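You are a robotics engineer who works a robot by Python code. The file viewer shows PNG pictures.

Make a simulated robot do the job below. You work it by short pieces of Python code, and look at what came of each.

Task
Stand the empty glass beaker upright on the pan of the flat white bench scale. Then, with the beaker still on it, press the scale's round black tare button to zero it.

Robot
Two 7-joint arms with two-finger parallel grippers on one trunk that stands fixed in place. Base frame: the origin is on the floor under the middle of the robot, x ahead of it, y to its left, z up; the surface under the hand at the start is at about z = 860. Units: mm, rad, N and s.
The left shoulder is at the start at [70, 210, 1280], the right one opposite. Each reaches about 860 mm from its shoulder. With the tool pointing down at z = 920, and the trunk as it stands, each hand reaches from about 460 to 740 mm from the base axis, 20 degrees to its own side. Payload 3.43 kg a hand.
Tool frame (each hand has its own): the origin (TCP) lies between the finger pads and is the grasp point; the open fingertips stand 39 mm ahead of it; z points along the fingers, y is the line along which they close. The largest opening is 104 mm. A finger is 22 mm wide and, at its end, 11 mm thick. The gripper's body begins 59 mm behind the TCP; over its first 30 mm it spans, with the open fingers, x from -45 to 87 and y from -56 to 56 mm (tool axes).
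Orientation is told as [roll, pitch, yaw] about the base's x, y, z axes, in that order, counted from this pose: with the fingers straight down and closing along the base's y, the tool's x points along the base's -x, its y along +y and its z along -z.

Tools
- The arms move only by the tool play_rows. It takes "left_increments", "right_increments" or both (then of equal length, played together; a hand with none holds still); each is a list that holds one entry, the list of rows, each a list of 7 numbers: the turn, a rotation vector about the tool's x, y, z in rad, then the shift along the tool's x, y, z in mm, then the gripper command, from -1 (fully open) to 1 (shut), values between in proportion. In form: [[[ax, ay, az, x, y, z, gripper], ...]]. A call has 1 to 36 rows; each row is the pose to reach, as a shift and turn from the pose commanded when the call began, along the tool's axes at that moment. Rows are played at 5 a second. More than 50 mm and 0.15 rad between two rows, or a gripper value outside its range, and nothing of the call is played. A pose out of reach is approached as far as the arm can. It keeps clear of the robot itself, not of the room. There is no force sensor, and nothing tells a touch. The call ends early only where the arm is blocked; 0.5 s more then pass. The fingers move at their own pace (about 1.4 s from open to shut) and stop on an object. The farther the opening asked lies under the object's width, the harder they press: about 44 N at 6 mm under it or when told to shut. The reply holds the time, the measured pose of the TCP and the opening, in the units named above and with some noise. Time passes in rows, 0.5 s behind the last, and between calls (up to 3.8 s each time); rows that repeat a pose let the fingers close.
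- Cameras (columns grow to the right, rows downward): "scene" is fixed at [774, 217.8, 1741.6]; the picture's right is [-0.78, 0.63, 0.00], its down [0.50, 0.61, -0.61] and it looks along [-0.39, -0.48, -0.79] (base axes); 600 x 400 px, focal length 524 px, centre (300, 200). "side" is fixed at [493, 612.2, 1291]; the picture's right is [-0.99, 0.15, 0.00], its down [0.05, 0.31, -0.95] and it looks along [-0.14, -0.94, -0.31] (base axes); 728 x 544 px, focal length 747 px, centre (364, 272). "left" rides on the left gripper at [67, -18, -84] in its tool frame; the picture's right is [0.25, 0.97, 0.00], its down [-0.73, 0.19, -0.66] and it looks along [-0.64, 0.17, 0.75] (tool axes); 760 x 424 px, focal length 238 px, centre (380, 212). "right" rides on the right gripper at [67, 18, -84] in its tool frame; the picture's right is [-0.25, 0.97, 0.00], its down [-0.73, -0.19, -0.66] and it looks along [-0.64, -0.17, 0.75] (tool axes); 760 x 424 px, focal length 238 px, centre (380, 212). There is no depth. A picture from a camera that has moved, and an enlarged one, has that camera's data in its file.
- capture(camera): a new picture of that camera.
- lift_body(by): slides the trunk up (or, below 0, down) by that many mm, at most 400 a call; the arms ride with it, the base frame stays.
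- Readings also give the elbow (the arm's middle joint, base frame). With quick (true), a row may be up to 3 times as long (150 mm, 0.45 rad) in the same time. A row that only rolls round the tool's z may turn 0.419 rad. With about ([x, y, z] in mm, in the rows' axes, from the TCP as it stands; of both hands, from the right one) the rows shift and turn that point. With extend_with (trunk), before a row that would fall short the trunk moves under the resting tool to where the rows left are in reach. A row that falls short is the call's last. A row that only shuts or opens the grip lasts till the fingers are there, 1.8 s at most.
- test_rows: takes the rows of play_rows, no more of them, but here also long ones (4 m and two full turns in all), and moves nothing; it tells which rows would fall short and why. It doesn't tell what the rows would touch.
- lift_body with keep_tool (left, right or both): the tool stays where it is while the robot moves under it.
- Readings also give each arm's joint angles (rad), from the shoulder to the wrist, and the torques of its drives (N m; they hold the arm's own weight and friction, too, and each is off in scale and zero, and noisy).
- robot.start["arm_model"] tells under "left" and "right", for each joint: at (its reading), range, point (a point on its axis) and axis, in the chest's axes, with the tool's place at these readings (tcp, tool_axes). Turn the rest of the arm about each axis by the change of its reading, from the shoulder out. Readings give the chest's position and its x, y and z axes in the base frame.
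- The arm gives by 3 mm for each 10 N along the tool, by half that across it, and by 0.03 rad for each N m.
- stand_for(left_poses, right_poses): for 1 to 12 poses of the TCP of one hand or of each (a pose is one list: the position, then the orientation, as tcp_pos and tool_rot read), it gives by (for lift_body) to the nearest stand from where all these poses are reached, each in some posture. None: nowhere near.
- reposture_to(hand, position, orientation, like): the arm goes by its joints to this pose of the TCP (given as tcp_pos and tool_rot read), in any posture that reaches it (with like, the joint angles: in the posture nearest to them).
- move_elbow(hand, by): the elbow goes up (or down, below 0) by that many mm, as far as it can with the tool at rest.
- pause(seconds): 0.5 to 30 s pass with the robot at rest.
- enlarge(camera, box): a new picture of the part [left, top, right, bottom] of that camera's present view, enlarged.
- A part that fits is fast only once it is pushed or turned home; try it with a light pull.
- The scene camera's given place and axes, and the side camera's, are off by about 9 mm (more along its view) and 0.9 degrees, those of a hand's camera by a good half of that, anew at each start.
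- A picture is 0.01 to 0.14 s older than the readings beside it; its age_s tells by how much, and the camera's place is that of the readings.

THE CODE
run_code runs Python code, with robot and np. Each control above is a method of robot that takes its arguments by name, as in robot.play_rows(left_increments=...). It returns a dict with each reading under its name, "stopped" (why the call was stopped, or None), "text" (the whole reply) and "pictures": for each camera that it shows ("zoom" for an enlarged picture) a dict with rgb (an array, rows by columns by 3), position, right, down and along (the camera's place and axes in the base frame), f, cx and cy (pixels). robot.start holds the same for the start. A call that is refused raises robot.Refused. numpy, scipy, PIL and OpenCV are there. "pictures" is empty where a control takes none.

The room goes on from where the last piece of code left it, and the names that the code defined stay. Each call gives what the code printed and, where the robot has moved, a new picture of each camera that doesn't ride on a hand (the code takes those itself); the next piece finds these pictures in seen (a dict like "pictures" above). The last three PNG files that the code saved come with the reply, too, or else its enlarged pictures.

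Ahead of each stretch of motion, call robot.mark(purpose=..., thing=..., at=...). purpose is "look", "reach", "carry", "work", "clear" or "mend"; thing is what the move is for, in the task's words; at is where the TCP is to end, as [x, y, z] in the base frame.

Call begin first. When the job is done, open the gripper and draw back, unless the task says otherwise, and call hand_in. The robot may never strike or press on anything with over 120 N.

Request:
begin()

```text
The code runs in /workdir/runs/start0.
time_s: 0.0
left_tcp_pos: [514.9, -27.8, 1187.5]
left_tool_rot: [0.0, 0.0, -0.001]
left_grip_width: 104.2
left_joint angles: [2.11, -0.026, -1.808, 1.335, -1.461, 0.578, 2.899]
left_joint torques: [20.43, 4.49, 6.18, -2.83, 0.04, 0.04, -0.05]
left_elbow: [377.3, 171.5, 1456.1]
right_tcp_pos: [397.2, -458.7, 1085.8]
right_tool_rot: [0.001, 0.0, 0.002]
right_grip_width: 104.1
right_joint angles: [-0.452, 2.101, 0.253, 1.957, -1.15, 0.34, 2.218]
right_joint torques: [16.18, 17.04, 4.75, -2.47, 0.01, -0.02, -0.1]
right_elbow: [178.1, -513.0, 1432.7]
trunk travel left (down, up): [-775.0, 165.0]
chest position: [6.1, -3.1, 1279.6]
chest axes: [[1.0, 0.0002, -0.0037], [-0.0002, 1.0, 0.0022], [0.0037, -0.0022, 1.0]]
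at 0 s; pictures: scene, side
```

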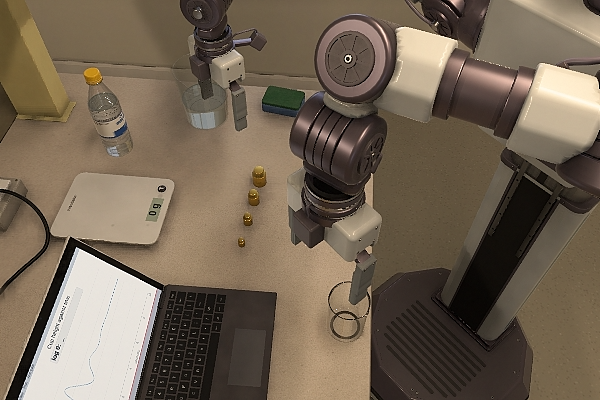

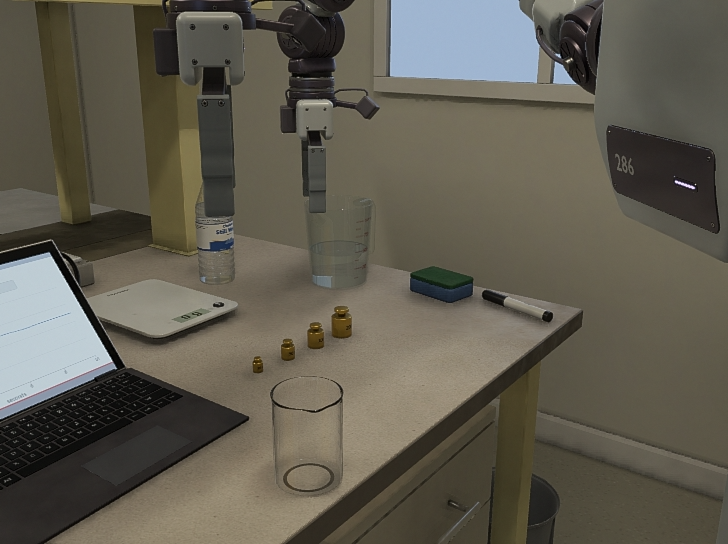

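```python
from PIL import Image
print(robot.start.keys())
for k,p in robot.start['pictures'].items():
    print(k,{a:b for a,b in p.items() if a!='rgb'})
print(robot.start['arm_model'])
Z={}
def zoom(cam,box,name):
    r=robot.enlarge(camera=cam,box=box); p=r['pictures']['zoom']; Z[name]=p
    Image.fromarray(p['rgb']).save(name+'.png'); print(name,p['rgb'].shape,{a:b for a,b in p.items() if a!='rgb'}); return p
zoom('side',[240,360,380,510],'sb')
zoom('side',[70,255,250,355],'ss')
zoom('scene',[40,160,190,260],'cs')
```

```text
dict_keys(['stopped', 'text', 'time_s', 'left_tcp_pos', 'left_tool_rot', 'left_grip_width', 'left_joint angles', 'left_joint torques', 'left_elbow', 'right_tcp_pos', 'right_tool_rot', 'right_grip_width', 'right_joint angles', 'right_joint torques', 'right_elbow', 'trunk travel left (down, up)', 'chest position', 'chest axes', 'pictures', 'arm_model'])
scene {'position': array([ 774. ,  217.8, 1741.6]), 'right': array([-0.7754,  0.6315,  0.    ]), 'down': array([ 0.4986,  0.6123, -0.6136]), 'along': array([-0.3875, -0.4758, -0.7896]), 'f': 524.1, 'cx': 300.0, 'cy': 200.0, 'age_s': 0.098}
right {'position': array([ 329.3, -440.9, 1171.1]), 'right': array([2.520e-01, 9.677e-01, 7.000e-04]), 'down': array([ 0.7299, -0.1906,  0.6565]), 'along': array([ 0.6354, -0.165 , -0.7544]), 'f': 237.9, 'cx': 380.0, 'cy': 212.0, 'age_s': 0.026}
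left {'position': array([ 446.4,  -45.8, 1271.1]), 'right': array([-2.530e-01,  9.675e-01,  6.000e-04]), 'down': array([0.7296, 0.1903, 0.657 ]), 'along': array([ 0.6354,  0.1667, -0.754 ]), 'f': 237.9, 'cx': 380.0, 'cy': 212.0, 'age_s': 0.013}
side {'position': array([ 493. ,  612.2, 1291. ]), 'right': array([-0.9883,  0.1524,  0.    ]), 'down': array([ 0.0475,  0.3081, -0.9502]), 'along': array([-0.1448, -0.9391, -0.3118]), 'f': 747.3, 'cx': 364.0, 'cy': 272.0, 'age_s': 0.052}
{'left': {'at': [2.1094, -0.02531, -1.80886, 1.3357, -1.46084, 0.57805, 2.89934], 'range': [[-1.15192, 2.96706], [-0.40143, 2.56563], [-2.56563, 2.56563], [0.03491, 2.51327], [-1.46608, 1.46608], [-2.00713, 2.00713], [-3.00197, 3.00197]], 'point': [[65.3, 141.7, 0.2], [65.3, 212.4, 0.0], [156.5, 209.8, 55.0], [372.4, 174.3, 176.8], [463.3, -31.7, 174.2], [503.9, -22.0, 111.0], [504.3, -22.2, 56.0]], 'axis': [[0.0, -1.0, 0.0022], [-0.5161, 0.0019, 0.8565], [-0.8562, 0.0242, -0.516], [0.5067, 0.2339, -0.8298], [-0.8092, -0.2029, -0.5513], [-0.2399, 0.9708, -0.0051], [-0.0069, 0.0036, 1.0]], 'slides': [False, False, False, False, False, False, False], 'tcp': [505.3, -22.7, -88.4], 'tool_axes': [[-1.0, -0.0001, -0.0069], [-0.0001, 1.0, -0.0036], [0.0069, -0.0036, -1.0]]}, 'right': {'at': [-0.45187, 2.1019, 0.25377, 1.95686, -1.15087, 0.34016, 2.21919], 'range': [[-1.15192, 2.96706], [-0.40143, 2.56563], [-2.56563, 2.56563], [0.03491, 2.51327], [-1.46608, 1.46608], [-2.00713, 2.00713], [-3.00197, 3.00197]], 'point': [[65.3, -136.0, 0.8], [65.3, -206.7, 0.9], [88.7, -298.4, 49.8], [172.5, -508.7, 156.9], [371.0, -432.9, 82.3], [386.7, -453.3, 11.1], [387.1, -453.5, -43.9]], 'axis': [[0.0, -1.0, 0.0022], [-0.9013, 0.001, 0.4333], [0.2194, -0.8612, 0.4584], [0.1353, 0.4921, 0.8599], [0.5672, -0.7501, 0.3401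], [0.797, 0.604, 0.0031], [0.0065, -0.0036, -1.0]], 'slides': [False, False, False, False, False, False, False], 'tcp': [388.0, -454.0, -188.4], 'tool_axes': [[-1.0, -0.0002, -0.0065], [-0.0002, 1.0, -0.0036], [0.0065, -0.0036, -1.0]]}}
sb (544, 728, 3) {'position': array([ 493. ,  612.2, 1291. ]), 'right': array([-0.9883,  0.1524,  0.    ]), 'down': array([ 0.0475,  0.3081, -0.9502]), 'along': array([-0.1448, -0.9391, -0.3118]), 'f': 2710.3, 'cx': 559.8, 'cy': -319.1, 'age_s': 0.052}
ss (544, 728, 3) {'position': array([ 493. ,  612.2, 1291. ]), 'right': array([-0.9883,  0.1524,  0.    ]), 'down': array([ 0.0475,  0.3081, -0.9502]), 'along': array([-0.1448, -0.9391, -0.3118]), 'f': 3022.5, 'cx': 1189.1, 'cy': 138.5, 'age_s': 0.052}
cs (400, 600, 3) {'position': array([ 774. ,  217.8, 1741.6]), 'right': array([-0.7754,  0.6315,  0.    ]), 'down': array([ 0.4986,  0.6123, -0.6136]), 'along': array([-0.3875, -0.4758, -0.7896]), 'f': 2096.4, 'cx': 1040.0, 'cy': 160.0, 'age_s': 0.098}
at 0 s; pictures: sb.png, ss.png, cs.png
```

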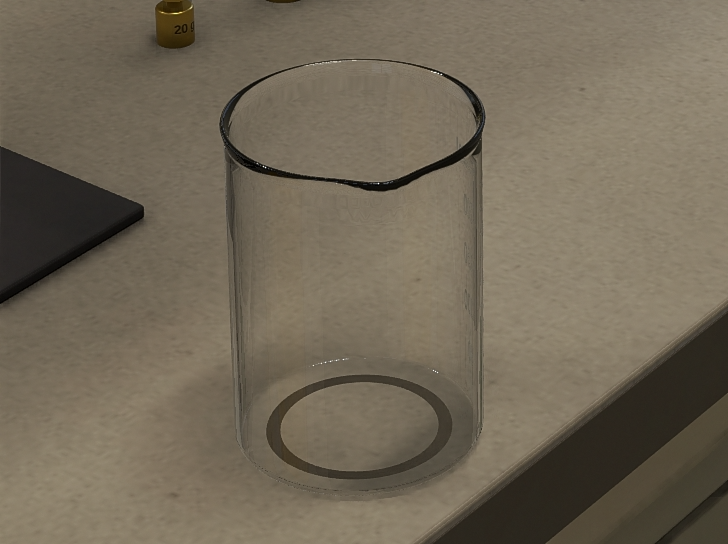

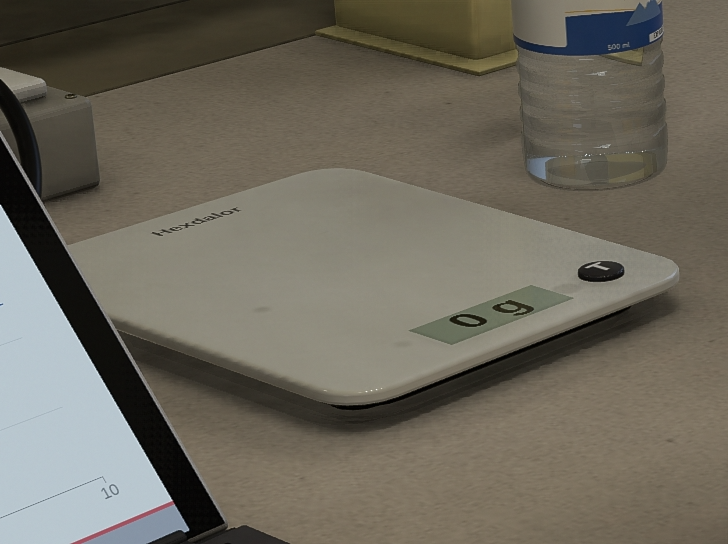

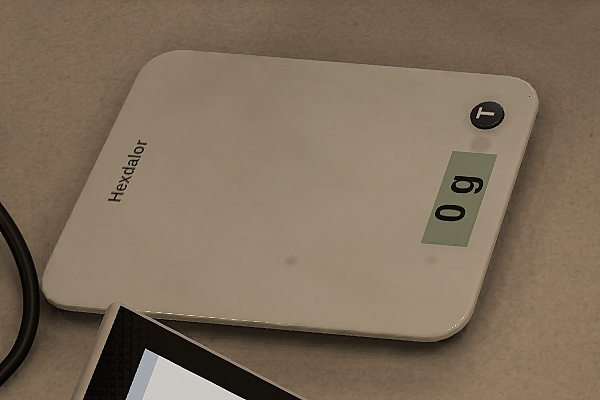

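```python
zoom('scene',[290,265,410,355],'cb')
for k in ['left','right']:
    p=robot.start['pictures'][k]; Z[k+'0']=p
    Image.fromarray(p['rgb']).resize((1520,848),Image.LANCZOS).save(k+'0.png')
```

```text
cb (400, 600, 3) {'position': array([ 774. ,  217.8, 1741.6]), 'right': array([-0.7754,  0.6315,  0.    ]), 'down': array([ 0.4986,  0.6123, -0.6136]), 'along': array([-0.3875, -0.4758, -0.7896]), 'f': 2329.4, 'cx': 77.8, 'cy': -288.9, 'age_s': 0.098}
at 0 s; pictures: cb.png, left0.png, right0.png
```

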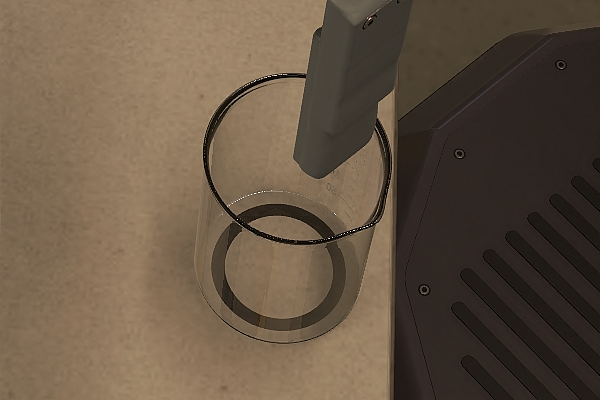

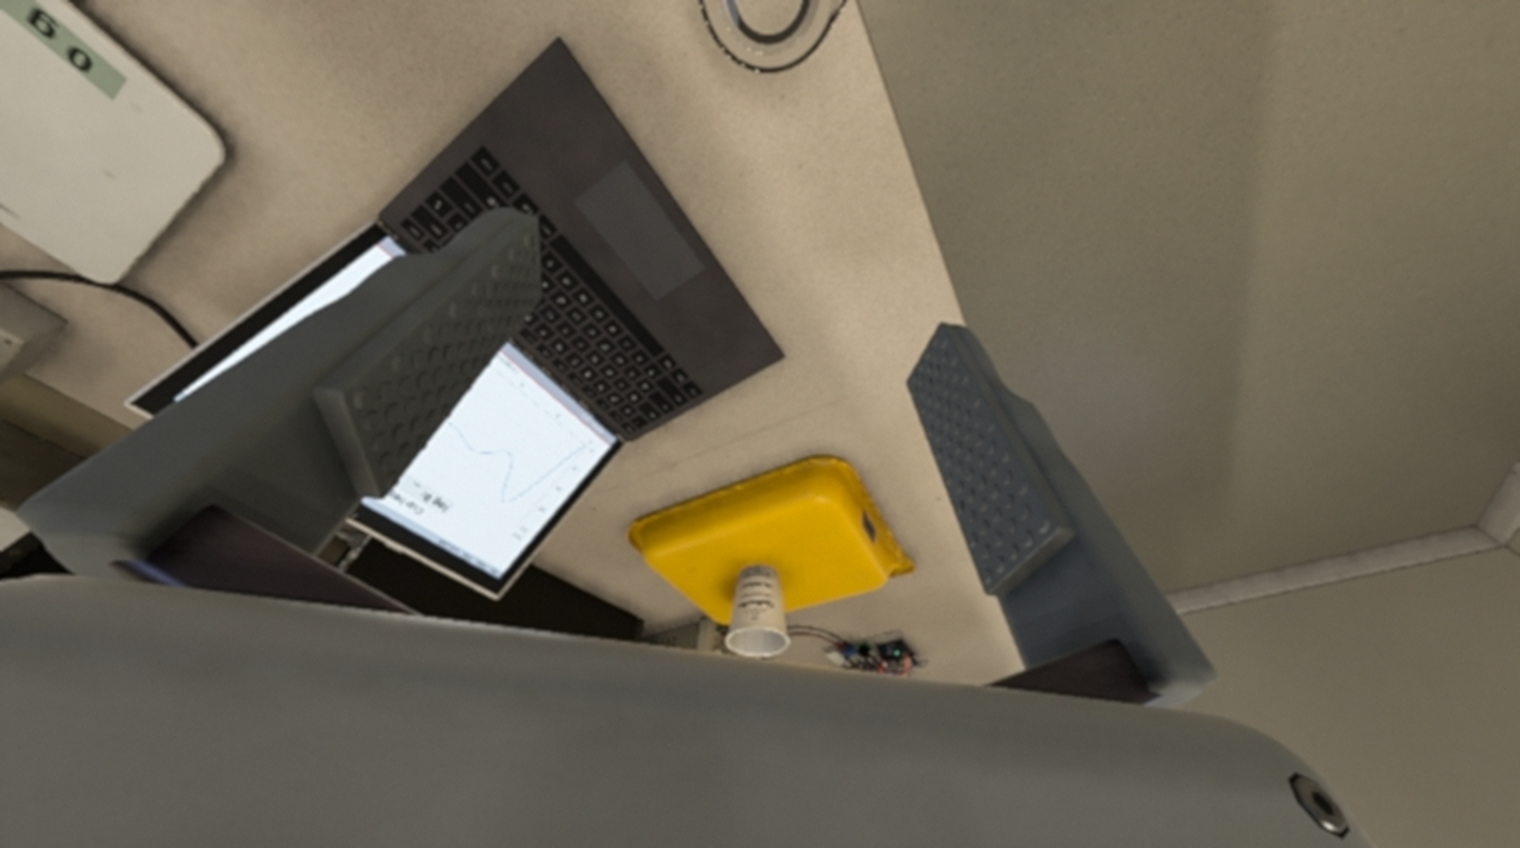

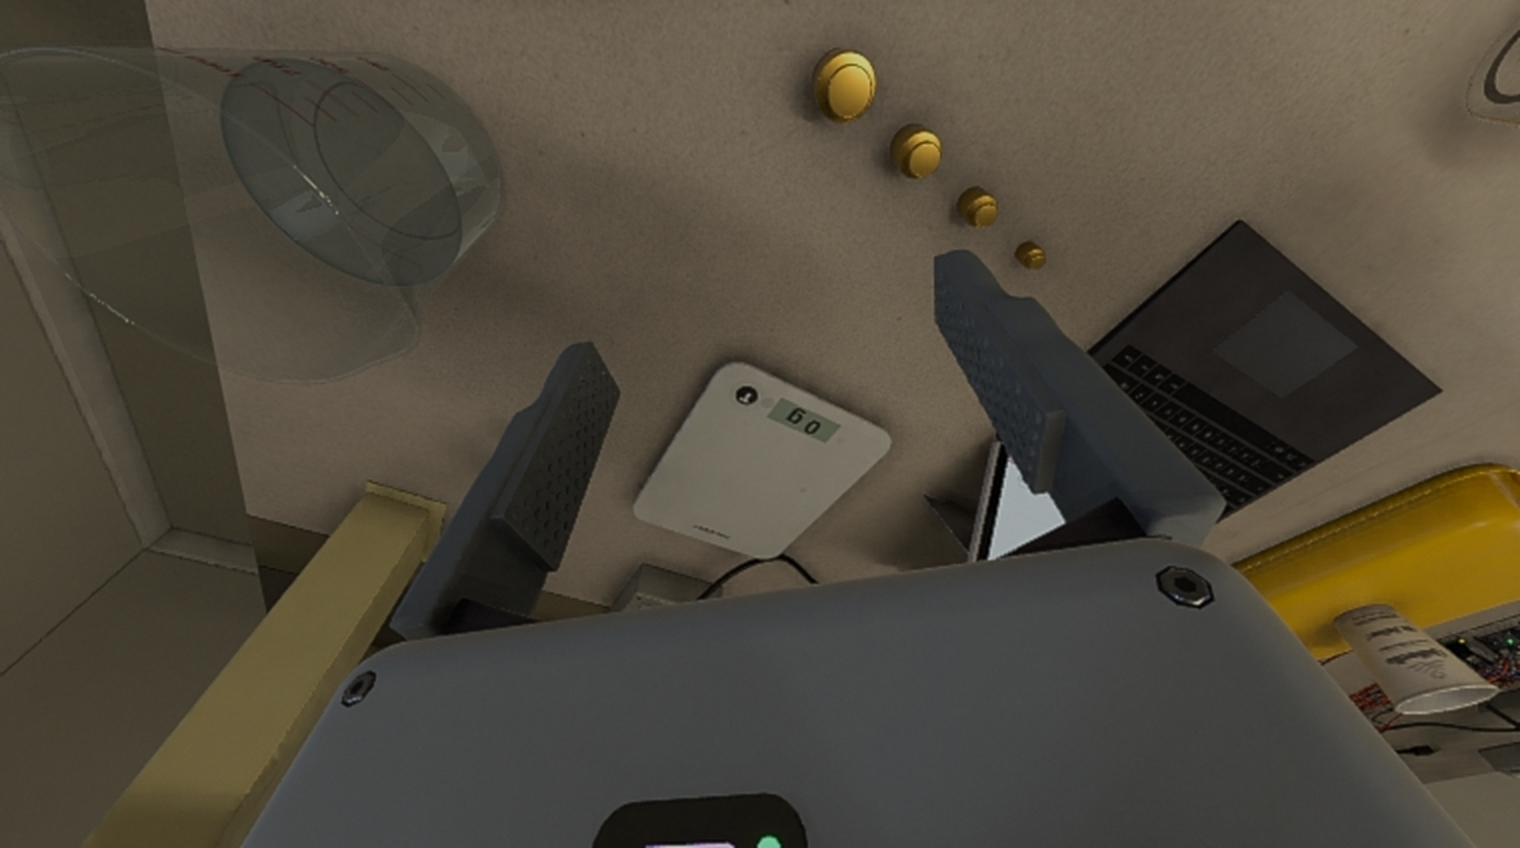

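```python
Z['scene']=robot.start['pictures']['scene'];Z['side']=robot.start['pictures']['side']
def ray(p,u,v):
    d=p['along']+p['right']*(u-p['cx'])/p['f']+p['down']*(v-p['cy'])/p['f']
    return np.array(p['position'],float),d/np.linalg.norm(d)
def onz(p,u,v,z):
    o,d=ray(p,u,v); return o+d*(z-o[2])/d[2]
def tri(*obs):
    A=np.zeros((3,3));b=np.zeros(3);rs=[]
    for n,u,v in obs:
        o,d=ray(Z[n],u,v);M=np.eye(3)-np.outer(d,d);A+=M;b+=M@o;rs.append((o,M))
    x=np.linalg.solve(A,b)
    return x.round(1),[round(float(np.linalg.norm(M@(x-o))),1) for o,M in rs]
def proj(p,X):
    d=np.array(X,float)-p['position']; z=d@p['along']
    return np.array([p['cx']+p['f']*(d@p['right'])/z,p['cy']+p['f']*(d@p['down'])/z])
print('button',tri(('ss',601,268),('cs',487,114)),tri(('ss',601,268),('cs',487,114),('right0',746/2,395/2)))
print('beaker bottom ring',tri(('sb',359,426),('cb',278,267)))
print('beaker rim',tri(('sb',352,121),('cb',297,158)))
print('laptop corner',tri(('side',249,417),('scene',277,292)),tri(('side',249,417),('scene',277,292),('right0',1240/2,220/2),('left0',559/2,38/2)),tri(('right0',1240/2,220/2),('left0',559/2,38/2)))
print('laptop top',tri(('side',52,240),('scene',69,237)),tri(('side',52,240),('scene',69,237),('left0',126/2,404/2)))
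print('disp corner',tri(('ss',410,330),('cs',421,243)),tri(('ss',447,345),('cs',468,247)),tri(('ss',574,297),('cs',497,154)),tri(('ss',532,285),('cs',452,151)))
print('disp corner',tri(('ss',410,330),('cs',421,243),('left0',115/2,98/2)),tri(('ss',447,345),('cs',468,247),('left0',128/2,78/2)))
for uv in [(165,48),(545,80),(455,345),(35,305)]: print(onz(Z['cs'],*uv,880))
```

```text
button (array([ 554.1, -517.7,  872.9]), [2.8, 2.8]) (array([ 552.9, -512.8,  873.6]), [2.7, 5.1, 5.1])
beaker bottom ring (array([452.2, -44.5, 854.3]), [4.0, 4.0])
beaker rim (array([451.6, -44.2, 949.5]), [3.7, 3.7])
laptop corner (array([ 509.6, -173. ,  858.2]), [2.5, 2.5]) (array([ 504.3, -173. ,  857.3]), [3.7, 7.3, 2.3, 9.5]) (array([ 497.8, -173.4,  861.7]), [3.8, 3.8])
laptop top (array([ 761.6, -400.6, 1019.4]), [3.6, 3.6]) (array([ 760.7, -412.9, 1013.3]), [4.0, 8.0, 6.5])
disp corner (array([ 622.8, -465.8,  871.5]), [2.9, 2.9]) (array([ 606.7, -447. ,  872.6]), [1.8, 1.8]) (array([ 563.5, -491.8,  871.3]), [2.7, 2.7]) (array([ 580.5, -509.5,  870.4]), [3.0, 3.0])
disp corner (array([ 618.1, -477.9,  862.4]), [6.4, 7.4, 9.2]) (array([ 601.7, -459.6,  863.5]), [6.7, 6.8, 9.6])
[ 670.97081648 -661.18464875  880.        ]
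[ 522.73410862 -511.20667478  880.        ]
[ 644.18522897 -392.83874606  880.        ]
[ 793.37241012 -544.54062908  880.        ]
at 0 s; pictures: none, as the robot has not moved
```

```python
def zoom(cam,box,name):
    r=robot.enlarge(camera=cam,box=box); p=r['pictures']['zoom']; Z[name]=p; p['cam']=cam
    Image.fromarray(p['rgb']).save(name+'.png'); return p
zoom('side',[200,290,380,425],'sw')
zoom('scene',[170,155,380,295],'cw')
zoom('right',[390,10,650,155],'rw')
```

```text
at 0 s; pictures: sw.png, cw.png, rw.png
```

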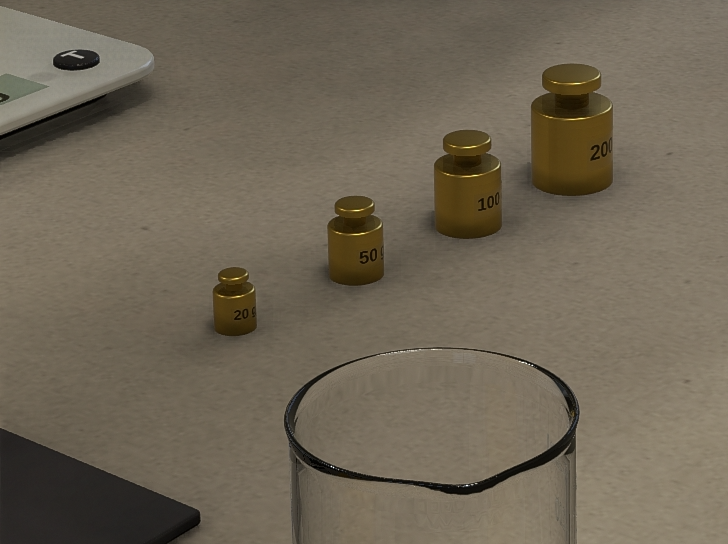

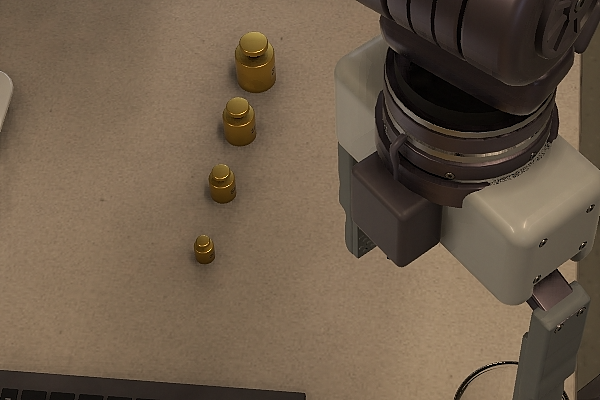

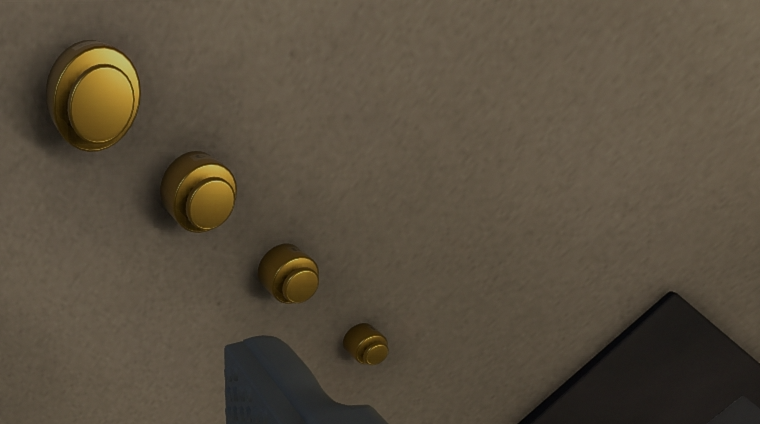

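```python
zoom('right',[290,170,490,282],'rs')
zoom('side',[140,20,400,220],'sh')
zoom('scene',[170,30,320,140],'ch')
```

```text
at 0 s; pictures: rs.png, sh.png, ch.png
```

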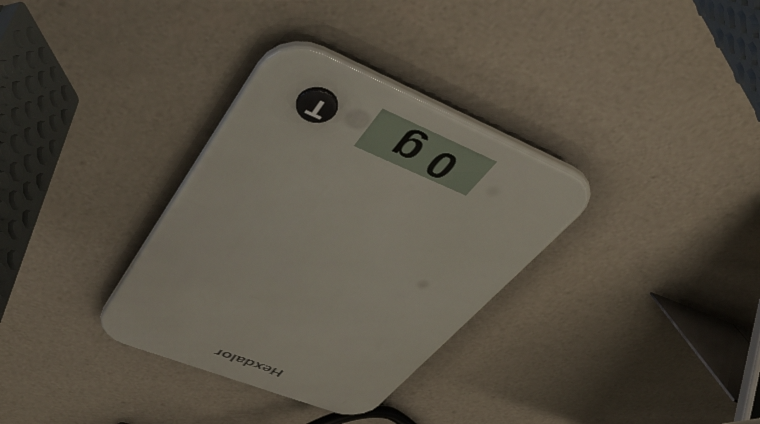

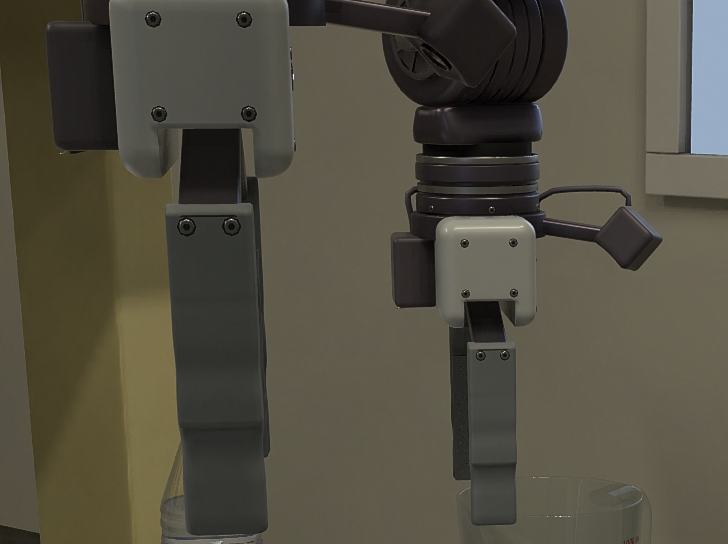

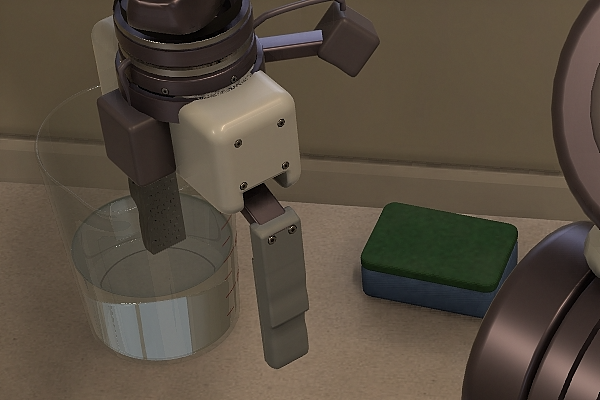

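```python
zoom('left',[0,0,440,245],'lw')
zoom('scene',[270,200,420,310],'cl')
zoom('scene',[130,280,310,400],'ck')
```

```text
at 0 s; pictures: lw.png, cl.png, ck.png
```

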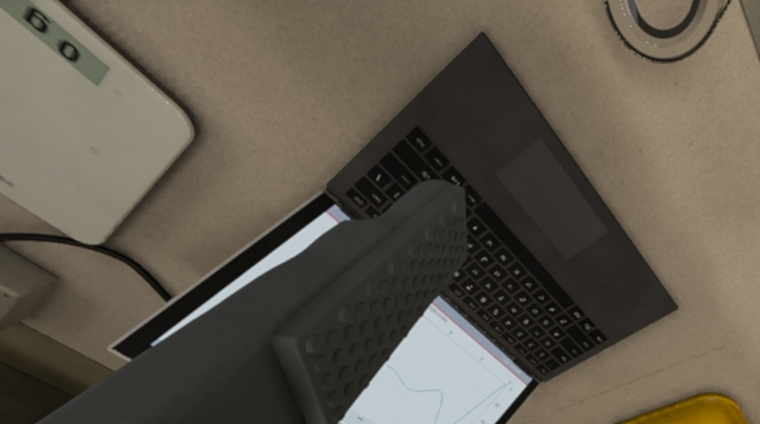

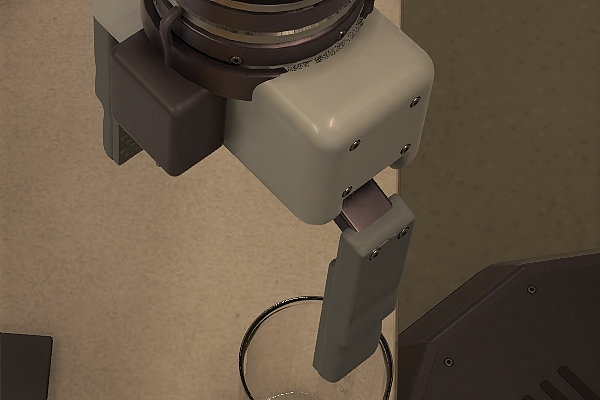

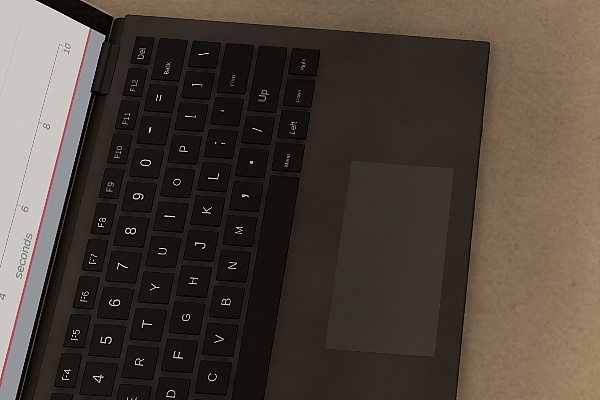

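```python
from scipy.spatial.transform import Rotation as Rot
from scipy.optimize import least_squares
R0=np.diag([-1.,1,-1])
def toolR(rpy): return Rot.from_euler('xyz',rpy).as_matrix()@R0
def rpy_of(R): return Rot.from_matrix(R@R0.T).as_euler('xyz')
for n,c in dict(sb='side',ss='side',cs='scene',cb='scene',left0='left',right0='right',scene='scene',side='side').items(): Z[n]['cam']=c
OBS={
'w200':[('sw',571,73),('cw',253,42),('rw',102,104)],
'w100':[('sw',467,138),('cw',237,105),('rw',211,204)],
'w50':[('sw',354,203),('cw',220,170),('rw',301,286)],
'w20':[('sw',233,272),('cw',203,240),('rw',375,353)],
'btn':[('ss',601,268),('cs',487,114),('rs',317,105)],
'd1':[('ss',410,330),('cs',421,243),('rs',467,195),('lw',99,85)],
'd2':[('ss',447,345),('cs',468,247),('rs',497,162),('lw',110,67)],
'd3':[('ss',574,297),('cs',497,154),('rs',383,109)],
'd4':[('ss',532,285),('cs',452,151),('rs',354,146)],
'spot':[('ss',262,310),('cs',291,261),('rs',423,285),('lw',95,150)],
'lc':[('sb',143,207),('ck',490,42),('rw',673,292),('lw',483,32)],
't1':[('ck',351,161),('lw',496,174),('right0',1213/2,349/2)],
't2':[('ck',453,169),('lw',540,138),('right0',1287/2,291/2)],
't3':[('ck',435,356),('lw',609,231),('right0',1357/2,346/2)],
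't4':[('ck',325,348),('lw',568,258),('right0',1285/2,398/2)],
'bb':[('sb',359,426),('cb',278,267)],
'lt':[('side',52.5,240),('scene',69,237),('lw',108,349)],
}
# screws: (hand, sx, level)
SCR=[('left',-1,0,[('sh',153,18),('cl',354,145)]),('left',1,0,[('sh',244,19),('cl',415,101)]),
('left',-1,1,[('sh',159,114),('cl',346,191)]),('left',1,1,[('sh',249,114),('cl',405,149)]),
('left',-1,2,[('sh',186,227),('cl',375,254)]),('left',1,2,[('sh',231,226),('cl',403,233)]),
('right',-1,0,[('sh',465,243),('ch',238,143)]),('right',1,0,[('sh',513,242),('ch',281,123)]),
('right',-1,1,[('sh',465,293),('ch',243,186)]),('right',1,1,[('sh',513,293),('ch',285,165)]),
('right',-1,2,[('sh',481,355),('ch',272,239)]),('right',1,2,[('sh',505,355),('ch',292,229)])]
TIPS=[('left',[0,61,39],[('sh',227,534),('cl',352,368)]),('right',[0,61,39],[('sh',494,525),('ch',290,363)]),('right',[0,-53,39],[('ch',169,247)])]
HP={h:(np.array(robot.start[h+'_tcp_pos'],float),toolR(robot.start[h+'_tool_rot'])) for h in ['left','right']}
CAMS=['scene','side','left','right']
def corr(p,c):
    A=np.array([p['right'],p['down'],p['along']]).T
    q=dict(p); q['position']=np.array(p['position'],float)+A@c[:3]
    B=A@Rot.from_rotvec(c[3:6]).as_matrix(); q['right'],q['down'],q['along']=B.T
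    return q
def solve(verbose=True):
    names=list(OBS)
    x0=np.r_[np.zeros(24),[15,70,-95,15,70,-70,7,70,-45],np.concatenate([tri(*OBS[n])[0] for n in names])]
    def res(x,show=False):
        C={c:x[6*i:6*i+6] for i,c in enumerate(CAMS)}
        cache={}
        def P(n):
            if n not in cache: cache[n]=corr(Z[n],C[Z[n]['cam']])
            return cache[n]
        r=[]
        for c in CAMS:
            s=1 if c in('scene','side') else .55
            r+=list(C[c][:3]/(np.array([5,5,8])*s))+list(C[c][3:]/(0.009*s))
        def ob(X,o,sig=1.,tag=''):
            n,u,v=o; p=P(n); e=proj(p,X)-[u,v]
            dist=np.linalg.norm(X-p['position']); mm=e*dist/p['f']
            s=np.hypot(sig*(0.5 if p['cam'] in('scene','side') else 0.8),1.0*dist/p['f'])
            if show: print(tag,n,mm.round(1),end='; ')
            return list(mm/s)
        for i,n in enumerate(names):
            X=x[33+3*i:36+3*i]
            for o in OBS[n]: r+=ob(X,o,1,n)
            if show: print('=>',X.round(1))
        for h,sx,l,os_ in SCR:
            t=x[24+3*l:27+3*l]*[sx,1,1]; X=HP[h][0]+HP[h][1]@t
            for o in os_: r+=ob(X,o,2.5,h+'scr')
        for h,t,os_ in TIPS:
            X=HP[h][0]+HP[h][1]@np.array(t,float)
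            for o in os_: r+=ob(X,o,4,h+'tip')
        return np.array(r)
    s=least_squares(res,x0,loss='soft_l1',x_scale='jac')
    if verbose: res(s.x,True); print(); print(s.x[:24].reshape(4,6).round(4), s.x[24:33].round(1))
    return {c:s.x[6*i:6*i+6] for i,c in enumerate(CAMS)},{n:s.x[33+3*i:36+3*i] for i,n in enumerate(names)}
np.set_printoptions(suppress=True,linewidth=160)
CC,PT=solve()
```

```text
w200 sw [-0.1 -0. ]; w200 cw [0.2 0. ]; w200 rw [-0.1 -0. ]; => [ 363.6 -406.1  900.9]
w100 sw [-0.1 -0.2]; w100 cw [0.2 0.3]; w100 rw [-0.2 -0.2]; => [ 405.1 -370.4  892.2]
w50 sw [ 0.  -0.2]; w50 cw [0.1 0.7]; w50 rw [-0.2 -0.1]; => [ 446.9 -334.5  885.1]
w20 sw [0.2 0.1]; w20 cw [-0.4 -0.1]; w20 rw [0.2 0.3]; => [ 488.4 -298.6  878. ]
btn ss [0.1 0.2]; btn cs [ 0.1 -0.1]; btn rs [0.  0.5]; => [ 544.5 -508.9  879. ]
d1 ss [-0.2  0.2]; d1 cs [0.4 0.1]; d1 rs [-0.  -0.1]; d1 lw [-1.4  0.7]; => [ 612.7 -456.9  877.2]
d2 ss [ 1.7 -0.2]; d2 cs [-0.8 -0. ]; d2 rs [ 0.1 -0.1]; d2 lw [0.8 0.6]; => [ 596.3 -440.6  877.1]
d3 ss [ 0.  -0.1]; d3 cs [-0.   0.1]; d3 rs [-0.1 -0.1]; => [ 554.  -482.8  877.6]
d4 ss [-0.3 -0.1]; d4 cs [ 0.3 -0.1]; d4 rs [-0.2 -0.2]; => [ 570.8 -499.8  877. ]
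spot ss [ 0.  -0.1]; spot cs [-0.1  0.4]; spot rs [ 0.1 -0.2]; spot lw [-0.5 -0.1]; => [ 669.4 -488.7  876.3]
lc sb [0.3 0.2]; lc ck [-0.9 -0.1]; lc rw [0.4 0.3]; lc lw [ 0.1 -0.3]; => [ 501.3 -167.4  862.4]
t1 ck [ 0.3 -0. ]; t1 lw [0.1 0. ]; t1 right0 [-0.9  1.7]; => [ 602.8 -155.3  867. ]
t2 ck [-0.3 -0.1]; t2 lw [ 0.5 -0. ]; t2 right0 [ 0.2 -0.7]; => [ 563.  -118.9  864.2]
t3 ck [-0.3  0.1]; t3 lw [ 0.1 -0.7]; t3 right0 [ 0.9 -0.3]; => [629.7 -45.3 863.8]
t4 ck [0.4 0. ]; t4 lw [-0.4  0.9]; t4 right0 [-1.1  0.2]; => [669.9 -81.6 867.4]
bb sb [-0.3  0.1]; bb cb [ 0.2 -0.3]; => [444.1 -39.2 859.5]
lt side [-0.8 -0.6]; lt scene [-0.  -2.8]; lt lw [ 0.4 -0.6]; => [ 751.5 -396.3 1022.1]
leftscr sh [0.1 0.2]; leftscr cl [0.3 0.1]; leftscr sh [0. 0.]; leftscr cl [0.1 0.3]; leftscr sh [ 0. -0.]; leftscr cl [0.1 0.2]; leftscr sh [-0.1 -0. ]; leftscr cl [-0. -0.]; leftscr sh [ 0.1 -0.2]; leftscr cl [-0.   0.1]; leftscr sh [-0. -0.]; leftscr cl [-0.   0.1]; rightscr sh [-0.3 -0.1]; rightscr ch [-0.1 -0.2]; rightscr sh [-0.   0.2]; rightscr ch [-0.2 -0.4]; rightscr sh [0.1 0.3]; rightscr ch [-0.  -0.3]; rightscr sh [ 0.3 -0.1]; rightscr ch [-0.1 -0.1]; rightscr sh [-0.4  0.1]; rightscr ch [-0.2  0.2]; rightscr sh [-0.4 -0.1]; rightscr ch [-0.  0.]; lefttip sh [-0.2  0.1]; lefttip cl [ 0.5 -0.2]; righttip sh [-0.  -0.1]; righttip ch [ 1.  -0.9]; righttip ch [0.6 0.1]; 
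[[ 4.3288 -1.949   0.8024  0.0039  0.0075 -0.0028]
 [ 0.7592  4.9419 -0.1053  0.0066  0.0046 -0.0042]
 [ 1.4132  2.4188  8.1173 -0.0018  0.0027 -0.0066]
 [-1.5945  0.6909 -8.0557  0.0009  0.0005  0.0041]] [  12.    54.4 -102.    12.    54.3  -77.3    6.    64.5  -48.2]
at 0 s; pictures: none, as the robot has not moved
```

```python
def CP(n): return corr(Z[n],CC[Z[n]['cam']])
def tri2(*obs):
    A=np.zeros((3,3));b=np.zeros(3);rs=[]
    for n,u,v in obs:
        o,d=ray(CP(n),u,v);M=np.eye(3)-np.outer(d,d);A+=M;b+=M@o;rs.append((o,M))
    x=np.linalg.solve(A,b)
    return x.round(1),[round(float(np.linalg.norm(M@(x-o))),1) for o,M in rs]
def fitcirc(obs,x0):
    def res(x):
        return [np.linalg.norm(onz(CP(n),u,v,x[2])[:2]-x[:2])-x[3] for n,u,v in obs]
    s=least_squares(res,x0); return s.x.round(1),np.round(s.fun,1)
rim=[('sb',222,125),('sb',483,118),('sb',352,60),('sb',270,77),('sb',440,73),('sb',262,168),('sb',465,150),('cb',205,150),('cb',280,75),('cb',230,98),('cb',225,210),('cb',290,242),('cb',389,165)]
print('rim',fitcirc(rim,[444,-39,955,33]))
bot=[('sb',360,497),('sb',290,487),('sb',440,478),('sb',245,455),('cb',280,343),('cb',225,322),('cb',335,325),('cb',198,280)]
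print('bottom',fitcirc(bot,[444,-39,858,30]))
ring=[('sb',267,428),('sb',452,426),('sb',360,375),('sb',360,479),('cb',211,268),('cb',346,268),('cb',278,204),('cb',278,331)]
print('ring',fitcirc(ring,[444,-39,858,22]))
print('spout',tri2(('sb',380,188),('cb',375,223)))
# table height from weights' front-bottom edges in side view
for n,(ul,ur,vb) in dict(w200=(531,613,194),w100=(434,501,237),w50=(328,384,284),w20=(213,257,334)).items():
    p=CP('sw');X=PT[n];d=(X-p['position'])@p['along'];r=(ur-ul)/2*d/p['f']
    h=(p['position']-X)[:2];h/=np.linalg.norm(h);F=X[:2]+h*r
    o,dd=ray(p,(ul+ur)/2,vb);t=((F-o[:2])@dd[:2])/(dd[:2]@dd[:2]);print(n,r.round(1),(o+t*dd).round(1))
# scale outline
for nm,pts in dict(right=[(220,53),(480,73)],front=[(531,135),(480,295)],left=[(400,336),(170,316)],back=[(55,260),(135,85)]).items():
    print(nm,[onz(CP('cs'),u,v,876.5).round(1) for u,v in pts])
print('button', fitcirc([('cs',470,115),('cs',504,114),('cs',487,101),('cs',487,127),('ss',578,268),('ss',624,268),('ss',601,260),('rs',296,105),('rs',338,105),('rs',317,123)],[544,-509,879,8]))
print('bottle cap',tri2(('scene',92,72),('side',215,168)), onz(CP('scene'),119,147,858), onz(CP('side'),217,278,858))
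print('jug',onz(CP('scene'),208,116,858), onz(CP('side'),339,278,858))
print('hinge',onz(CP('ck'),120,18,870))
```

```text
rim (array([443.8, -39.6, 953.9,  34.9]), array([-0.3, -0.1,  0.6, -0.3,  0.4,  0.4,  0.4, -0.3, -0. , -0.4,  0.5, -0.1, -0.7]))
bottom (array([443.2, -40.1, 859.1,  33.8]), array([-0.1,  0. ,  0.1,  0.1,  0. ,  0. , -0.1, -0.1]))
ring (array([443.9, -39.2, 859.7,  26.5]), array([-1.3, -0.6, -0.9, -1.2,  1.1,  0.7,  0.8,  1.4]))
spout (array([439.8,  -2. , 953.1]), [0.2, 0.2])
w200 14.9 [ 365.2 -391.2  859.5]
w100 11.8 [ 406.4 -358.7  859.3]
w50 9.5 [ 447.4 -325.   859.1]
w20 7.2 [ 488.8 -291.4  859.2]
right [array([ 634.9, -639.6,  876.5]), array([ 532.3, -538.4,  876.5])]
front [array([ 533.2, -483.8,  876.5]), array([ 605.7, -411. ,  876.5])]
left [array([ 648.5, -414.3,  876.5]), array([ 730.8, -496.1,  876.5])]
back [array([ 760.9, -564. ,  876.5]), array([ 680.5, -647.1,  876.5])]
button (array([ 544.5, -508.8,  879.2,    8.9]), array([ 0. ,  0.1, -0.1,  0.3, -0. , -0. ,  0.1, -0. , -0.2, -0.1]))
bottle cap (array([ 546.4, -715.6, 1058.3]), [0.5, 0.5]) [ 552.95855129 -697.62494945  858.        ] [ 553.88210292 -706.51813062  858.        ]
jug [ 335.1016852  -656.36889812  858.        ] [ 333.58431307 -675.52271488  858.        ]
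hinge [ 654.91987677 -306.17804448  870.        ]
at 0 s; pictures: none, as the robot has not moved
```

```python
def Rtool(az,tilt):
    return Rot.from_euler('z',az,degrees=True).as_matrix()@Rot.from_euler('y',-tilt,degrees=True).as_matrix()@R0
print(Rtool(0,30).round(2))
M=robot.start['arm_model']['right']
CH=np.array(robot.start['chest position']);CA=np.array(robot.start['chest axes']).T
def fk(q,M=M):
    R=np.eye(3);t=np.zeros(3);pts=[]
    for i in range(7):
        p=np.array(M['point'][i]);a=np.array(M['axis'][i]);a=a/np.linalg.norm(a)
        pts.append(CH+CA@(R@p+t))
        Ri=Rot.from_rotvec(a*(q[i]-M['at'][i])).as_matrix()
        t=R@(p-Ri@p)+t;R=R@Ri
    return CH+CA@(R@np.array(M['tcp'])+t),CA@R@np.array(M['tool_axes']).T,np.array(pts)
lo,hi=np.array(M['range']).T
def ik(p,R,q0):
    def res(q):
        P,RR,_=fk(q); return np.r_[(P-p),200*Rot.from_matrix(RR@R.T).as_rotvec(),0.5*(q-q0),0.15*((q-(lo+hi)/2)/((hi-lo)/2))**3]
    s=least_squares(res,np.clip(q0,lo+.021,hi-.021),bounds=(lo+.02,hi-.02));return s.x,np.linalg.norm(s.fun[:6])
q0=np.array(robot.start['right_joint angles'])
print(fk(q0)[0],fk(q0)[2].round(0))
G=np.array([443.7,-39.6,925.]);PL=np.array([648,-534,943.]);BT=np.array([544.5,-508.8,920])
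def rows_for(poses,P0,Rc):
    return [list(map(float,np.r_[Rot.from_matrix(Rc.T@R).as_rotvec(),Rc.T@(np.array(p)-P0),g])) for p,R,g in poses]
P0,Rc=HP['right']
for tilt,az in [(25,40),(30,45),(30,60),(35,60),(40,60)]:
    R1=Rtool(az,tilt);R2=Rtool(-25,tilt);R3=Rtool(-20,0)
    seq=[(G-R1[:,2]*100,R1,-1),(G,R1,-1),(G+[0,-20,70],R1,0),(PL+[0,0,50],R2,0),(PL,R2,0),(PL-R2[:,2]*100,R2,-1),(BT+[0,0,40],R3,1),(BT,R3,1)]
    q=q0;print(tilt,az)
    for p,R,g in seq:
        q,e=ik(p,R,q);print('  ',q.round(2),round(e,1),fk(q)[2][3].round(0),fk(q)[2][4].round(0))
    print(robot.test_rows(right_increments=[rows_for(seq,P0,Rc)])['text'])
```

```text
[[-0.87  0.    0.5 ]
 [ 0.    1.    0.  ]
 [-0.5   0.   -0.87]]
[ 393.3299547  -456.57939571 1088.33896156] [[  71. -139. 1280.]
 [  71. -210. 1280.]
 [  95. -302. 1328.]
 [ 179. -512. 1434.]
 [ 377. -436. 1359.]
 [ 393. -457. 1288.]
 [ 393. -457. 1233.]]
25 40
   [-1.13  2.55  0.88  2.41 -0.62 -0.38  2.43] 38.5 [ 358. -390. 1393.] [ 362. -198. 1274.]
   [-1.13  2.55  0.59  2.28 -0.25 -0.32  2.15] 104.8 [ 357. -395. 1386.] [ 386. -239. 1226.]
   [-1.13  2.55  0.79  2.3  -0.49 -0.33  2.3 ] 52.2 [ 358. -391. 1391.] [ 385. -211. 1259.]
   [-1.13  2.55 -0.    1.21 -0.16  0.27  2.89] 13.0 [ 350. -409. 1377.] [ 515. -470. 1236.]
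   [-1.13  2.51 -0.01  1.32 -0.12  0.12  2.88] 45.9 [ 344. -420. 1374.] [ 493. -470. 1213.]
   [-0.97  2.52 -0.01  1.4  -0.26  0.23  2.85] 0.0 [ 327. -416. 1420.] [ 494. -457. 1274.]
   [-1.13  2.55 -0.07  1.26 -0.21  0.64  2.78] 7.5 [ 349. -411. 1377.] [ 500. -476. 1223.]
   [-1.13  2.5  -0.04  1.37 -0.21  0.47  2.77] 31.7 [ 341. -424. 1373.] [ 481. -476. 1204.]
right hand would fall short: row 1, 2, 3, 4, 5, 8 (row 1: joint 1, 2 at its end (1 is at the shoulder); short by 62.0 mm and 0.122 rad; another posture of the arm reaches the last pose; with extend_with the robot looks for a place from which the rows are in reach)
30 45
   [-1.13  2.55  0.78  2.43 -0.49 -0.48  2.27] 25.2 [ 358. -391. 1390.] [ 357. -209. 1258.]
   [-1.13  2.55  0.55  2.28 -0.17 -0.34  2.02] 99.6 [ 357. -396. 1385.] [ 383. -245. 1220.]
   [-1.13  2.55  0.73  2.31 -0.37 -0.38  2.16] 43.4 [ 357. -392. 1389.] [ 382. -218. 1249.]
   [-1.13  2.54 -0.01  1.25 -0.13  0.15  2.9 ] 7.3 [ 350. -410. 1377.] [ 509. -468. 1228.]
   [-1.13  2.5  -0.    1.36 -0.11  0.02  2.87] 42.4 [ 341. -423. 1373.] [ 486. -470. 1207.]
   [-0.93  2.5  -0.01  1.51 -0.25  0.05  2.85] 0.0 [ 317. -424. 1424.] [ 476. -452. 1266.]
   [-1.13  2.55 -0.07  1.26 -0.21  0.64  2.78] 7.5 [ 349. -411. 1377.] [ 500. -476. 1223.]
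   [-1.13  2.5  -0.04  1.37 -0.21  0.47  2.77] 31.7 [ 341. -424. 1373.] [ 481. -476. 1204.]
right hand would fall short: row 1, 2, 3, 4, 5, 8 (row 1: joint 1, 2 at its end (1 is at the shoulder); short by 37.0 mm and 0.087 rad; another posture of the arm reaches the last pose; with extend_with the robot looks for a place from which the rows are in reach)
30 60
   [-1.13  2.55  0.75  2.34 -0.43 -0.33  1.98] 7.4 [ 357. -392. 1390.] [ 376. -214. 1253.]
   [-1.13  2.55  0.54  2.25 -0.14 -0.23  1.79] 93.5 [ 356. -396. 1385.] [ 391. -249. 1218.]
   [-1.13  2.55  0.71  2.26 -0.32 -0.25  1.9 ] 34.2 [ 357. -393. 1389.] [ 393. -223. 1245.]
   [-1.13  2.54 -0.01  1.25 -0.13  0.15  2.9 ] 7.3 [ 350. -410. 1377.] [ 509. -468. 1228.]
   [-1.13  2.5  -0.    1.36 -0.11  0.02  2.87] 42.4 [ 341. -423. 1373.] [ 486. -470. 1207.]
   [-0.93  2.5  -0.01  1.51 -0.25  0.05  2.85] 0.0 [ 317. -424. 1424.] [ 476. -452. 1266.]
   [-1.13  2.55 -0.07  1.26 -0.21  0.64  2.78] 7.5 [ 349. -411. 1377.] [ 500. -476. 1223.]
   [-1.13  2.5  -0.04  1.37 -0.21  0.47  2.77] 31.7 [ 341. -424. 1373.] [ 481. -476. 1204.]
right hand would fall short: row 2, 3, 4, 5, 8 (row 2: joint 1, 2 at its end (1 is at the shoulder); short by 101.0 mm and 0.0 rad; another posture of the arm reaches the last pose; with extend_with the robot looks for a place from which the rows are in reach)
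35 60
   [-1.13  2.54  0.62  2.37 -0.23 -0.42  1.87] 0.0 [ 357. -395. 1387.] [ 367. -231. 1232.]
   [-1.13  2.55  0.5   2.25 -0.06 -0.25  1.75] 91.6 [ 356. -397. 1384.] [ 388. -254. 1213.]
   [-1.13  2.55  0.64  2.27 -0.2  -0.3   1.84] 29.3 [ 357. -394. 1387.] [ 389. -232. 1234.]
   [-1.13  2.53 -0.    1.3  -0.12  0.02  2.89] 3.5 [ 347. -414. 1376.] [ 501. -466. 1219.]
   [-1.13  2.48 -0.    1.4  -0.09 -0.08  2.86] 40.5 [ 339. -427. 1372.] [ 479. -469. 1201.]
   [-0.92  2.47 -0.02  1.6  -0.23 -0.12  2.84] 0.0 [ 310. -432. 1424.] [ 459. -449. 1255.]
   [-1.13  2.55 -0.07  1.26 -0.21  0.64  2.78] 7.5 [ 349. -411. 1377.] [ 500. -476. 1223.]
   [-1.13  2.5  -0.04  1.37 -0.21  0.47  2.77] 31.7 [ 341. -424. 1373.] [ 481. -476. 1204.]
right hand would fall short: row 2, 3, 5, 8 (row 2: joint 1, 2 at its end (1 is at the shoulder); short by 91.0 mm and 0.0 rad; another posture of the arm reaches the last pose; with extend_with the robot looks for a place from which the rows are in reach)
40 60
   [-1.13  2.53  0.45  2.38  0.03 -0.46  1.68] 0.0 [ 354. -402. 1382.] [ 356. -258. 1209.]
   [-1.13  2.55  0.47  2.25  0.01 -0.26  1.71] 91.4 [ 356. -398. 1383.] [ 385. -260. 1207.]
   [-1.13  2.55  0.57  2.28 -0.07 -0.33  1.77] 26.9 [ 357. -396. 1386.] [ 384. -242. 1223.]
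   [-1.13  2.51  0.    1.35 -0.1  -0.11  2.88] 1.8 [ 344. -419. 1374.] [ 491. -464. 1210.]
   [-1.13  2.47  0.    1.43 -0.07 -0.18  2.84] 40.4 [ 336. -431. 1371.] [ 472. -468. 1195.]
   [-0.92  2.44 -0.02  1.68 -0.2  -0.29  2.83] 0.0 [ 306. -439. 1420.] [ 443. -446. 1241.]
   [-1.13  2.55 -0.07  1.26 -0.21  0.64  2.78] 7.5 [ 349. -411. 1377.] [ 500. -476. 1223.]
   [-1.13  2.5  -0.04  1.37 -0.21  0.47  2.77] 31.7 [ 341. -424. 1373.] [ 481. -476. 1204.]
right hand would fall short: row 2, 3, 5, 8 (row 2: joint 1, 2 at its end (1 is at the shoulder); short by 90.0 mm and 0.0 rad; another posture of the arm reaches the last pose; with extend_with the robot looks for a place from which the rows are in reach)
at 0 s; pictures: scene, side
```

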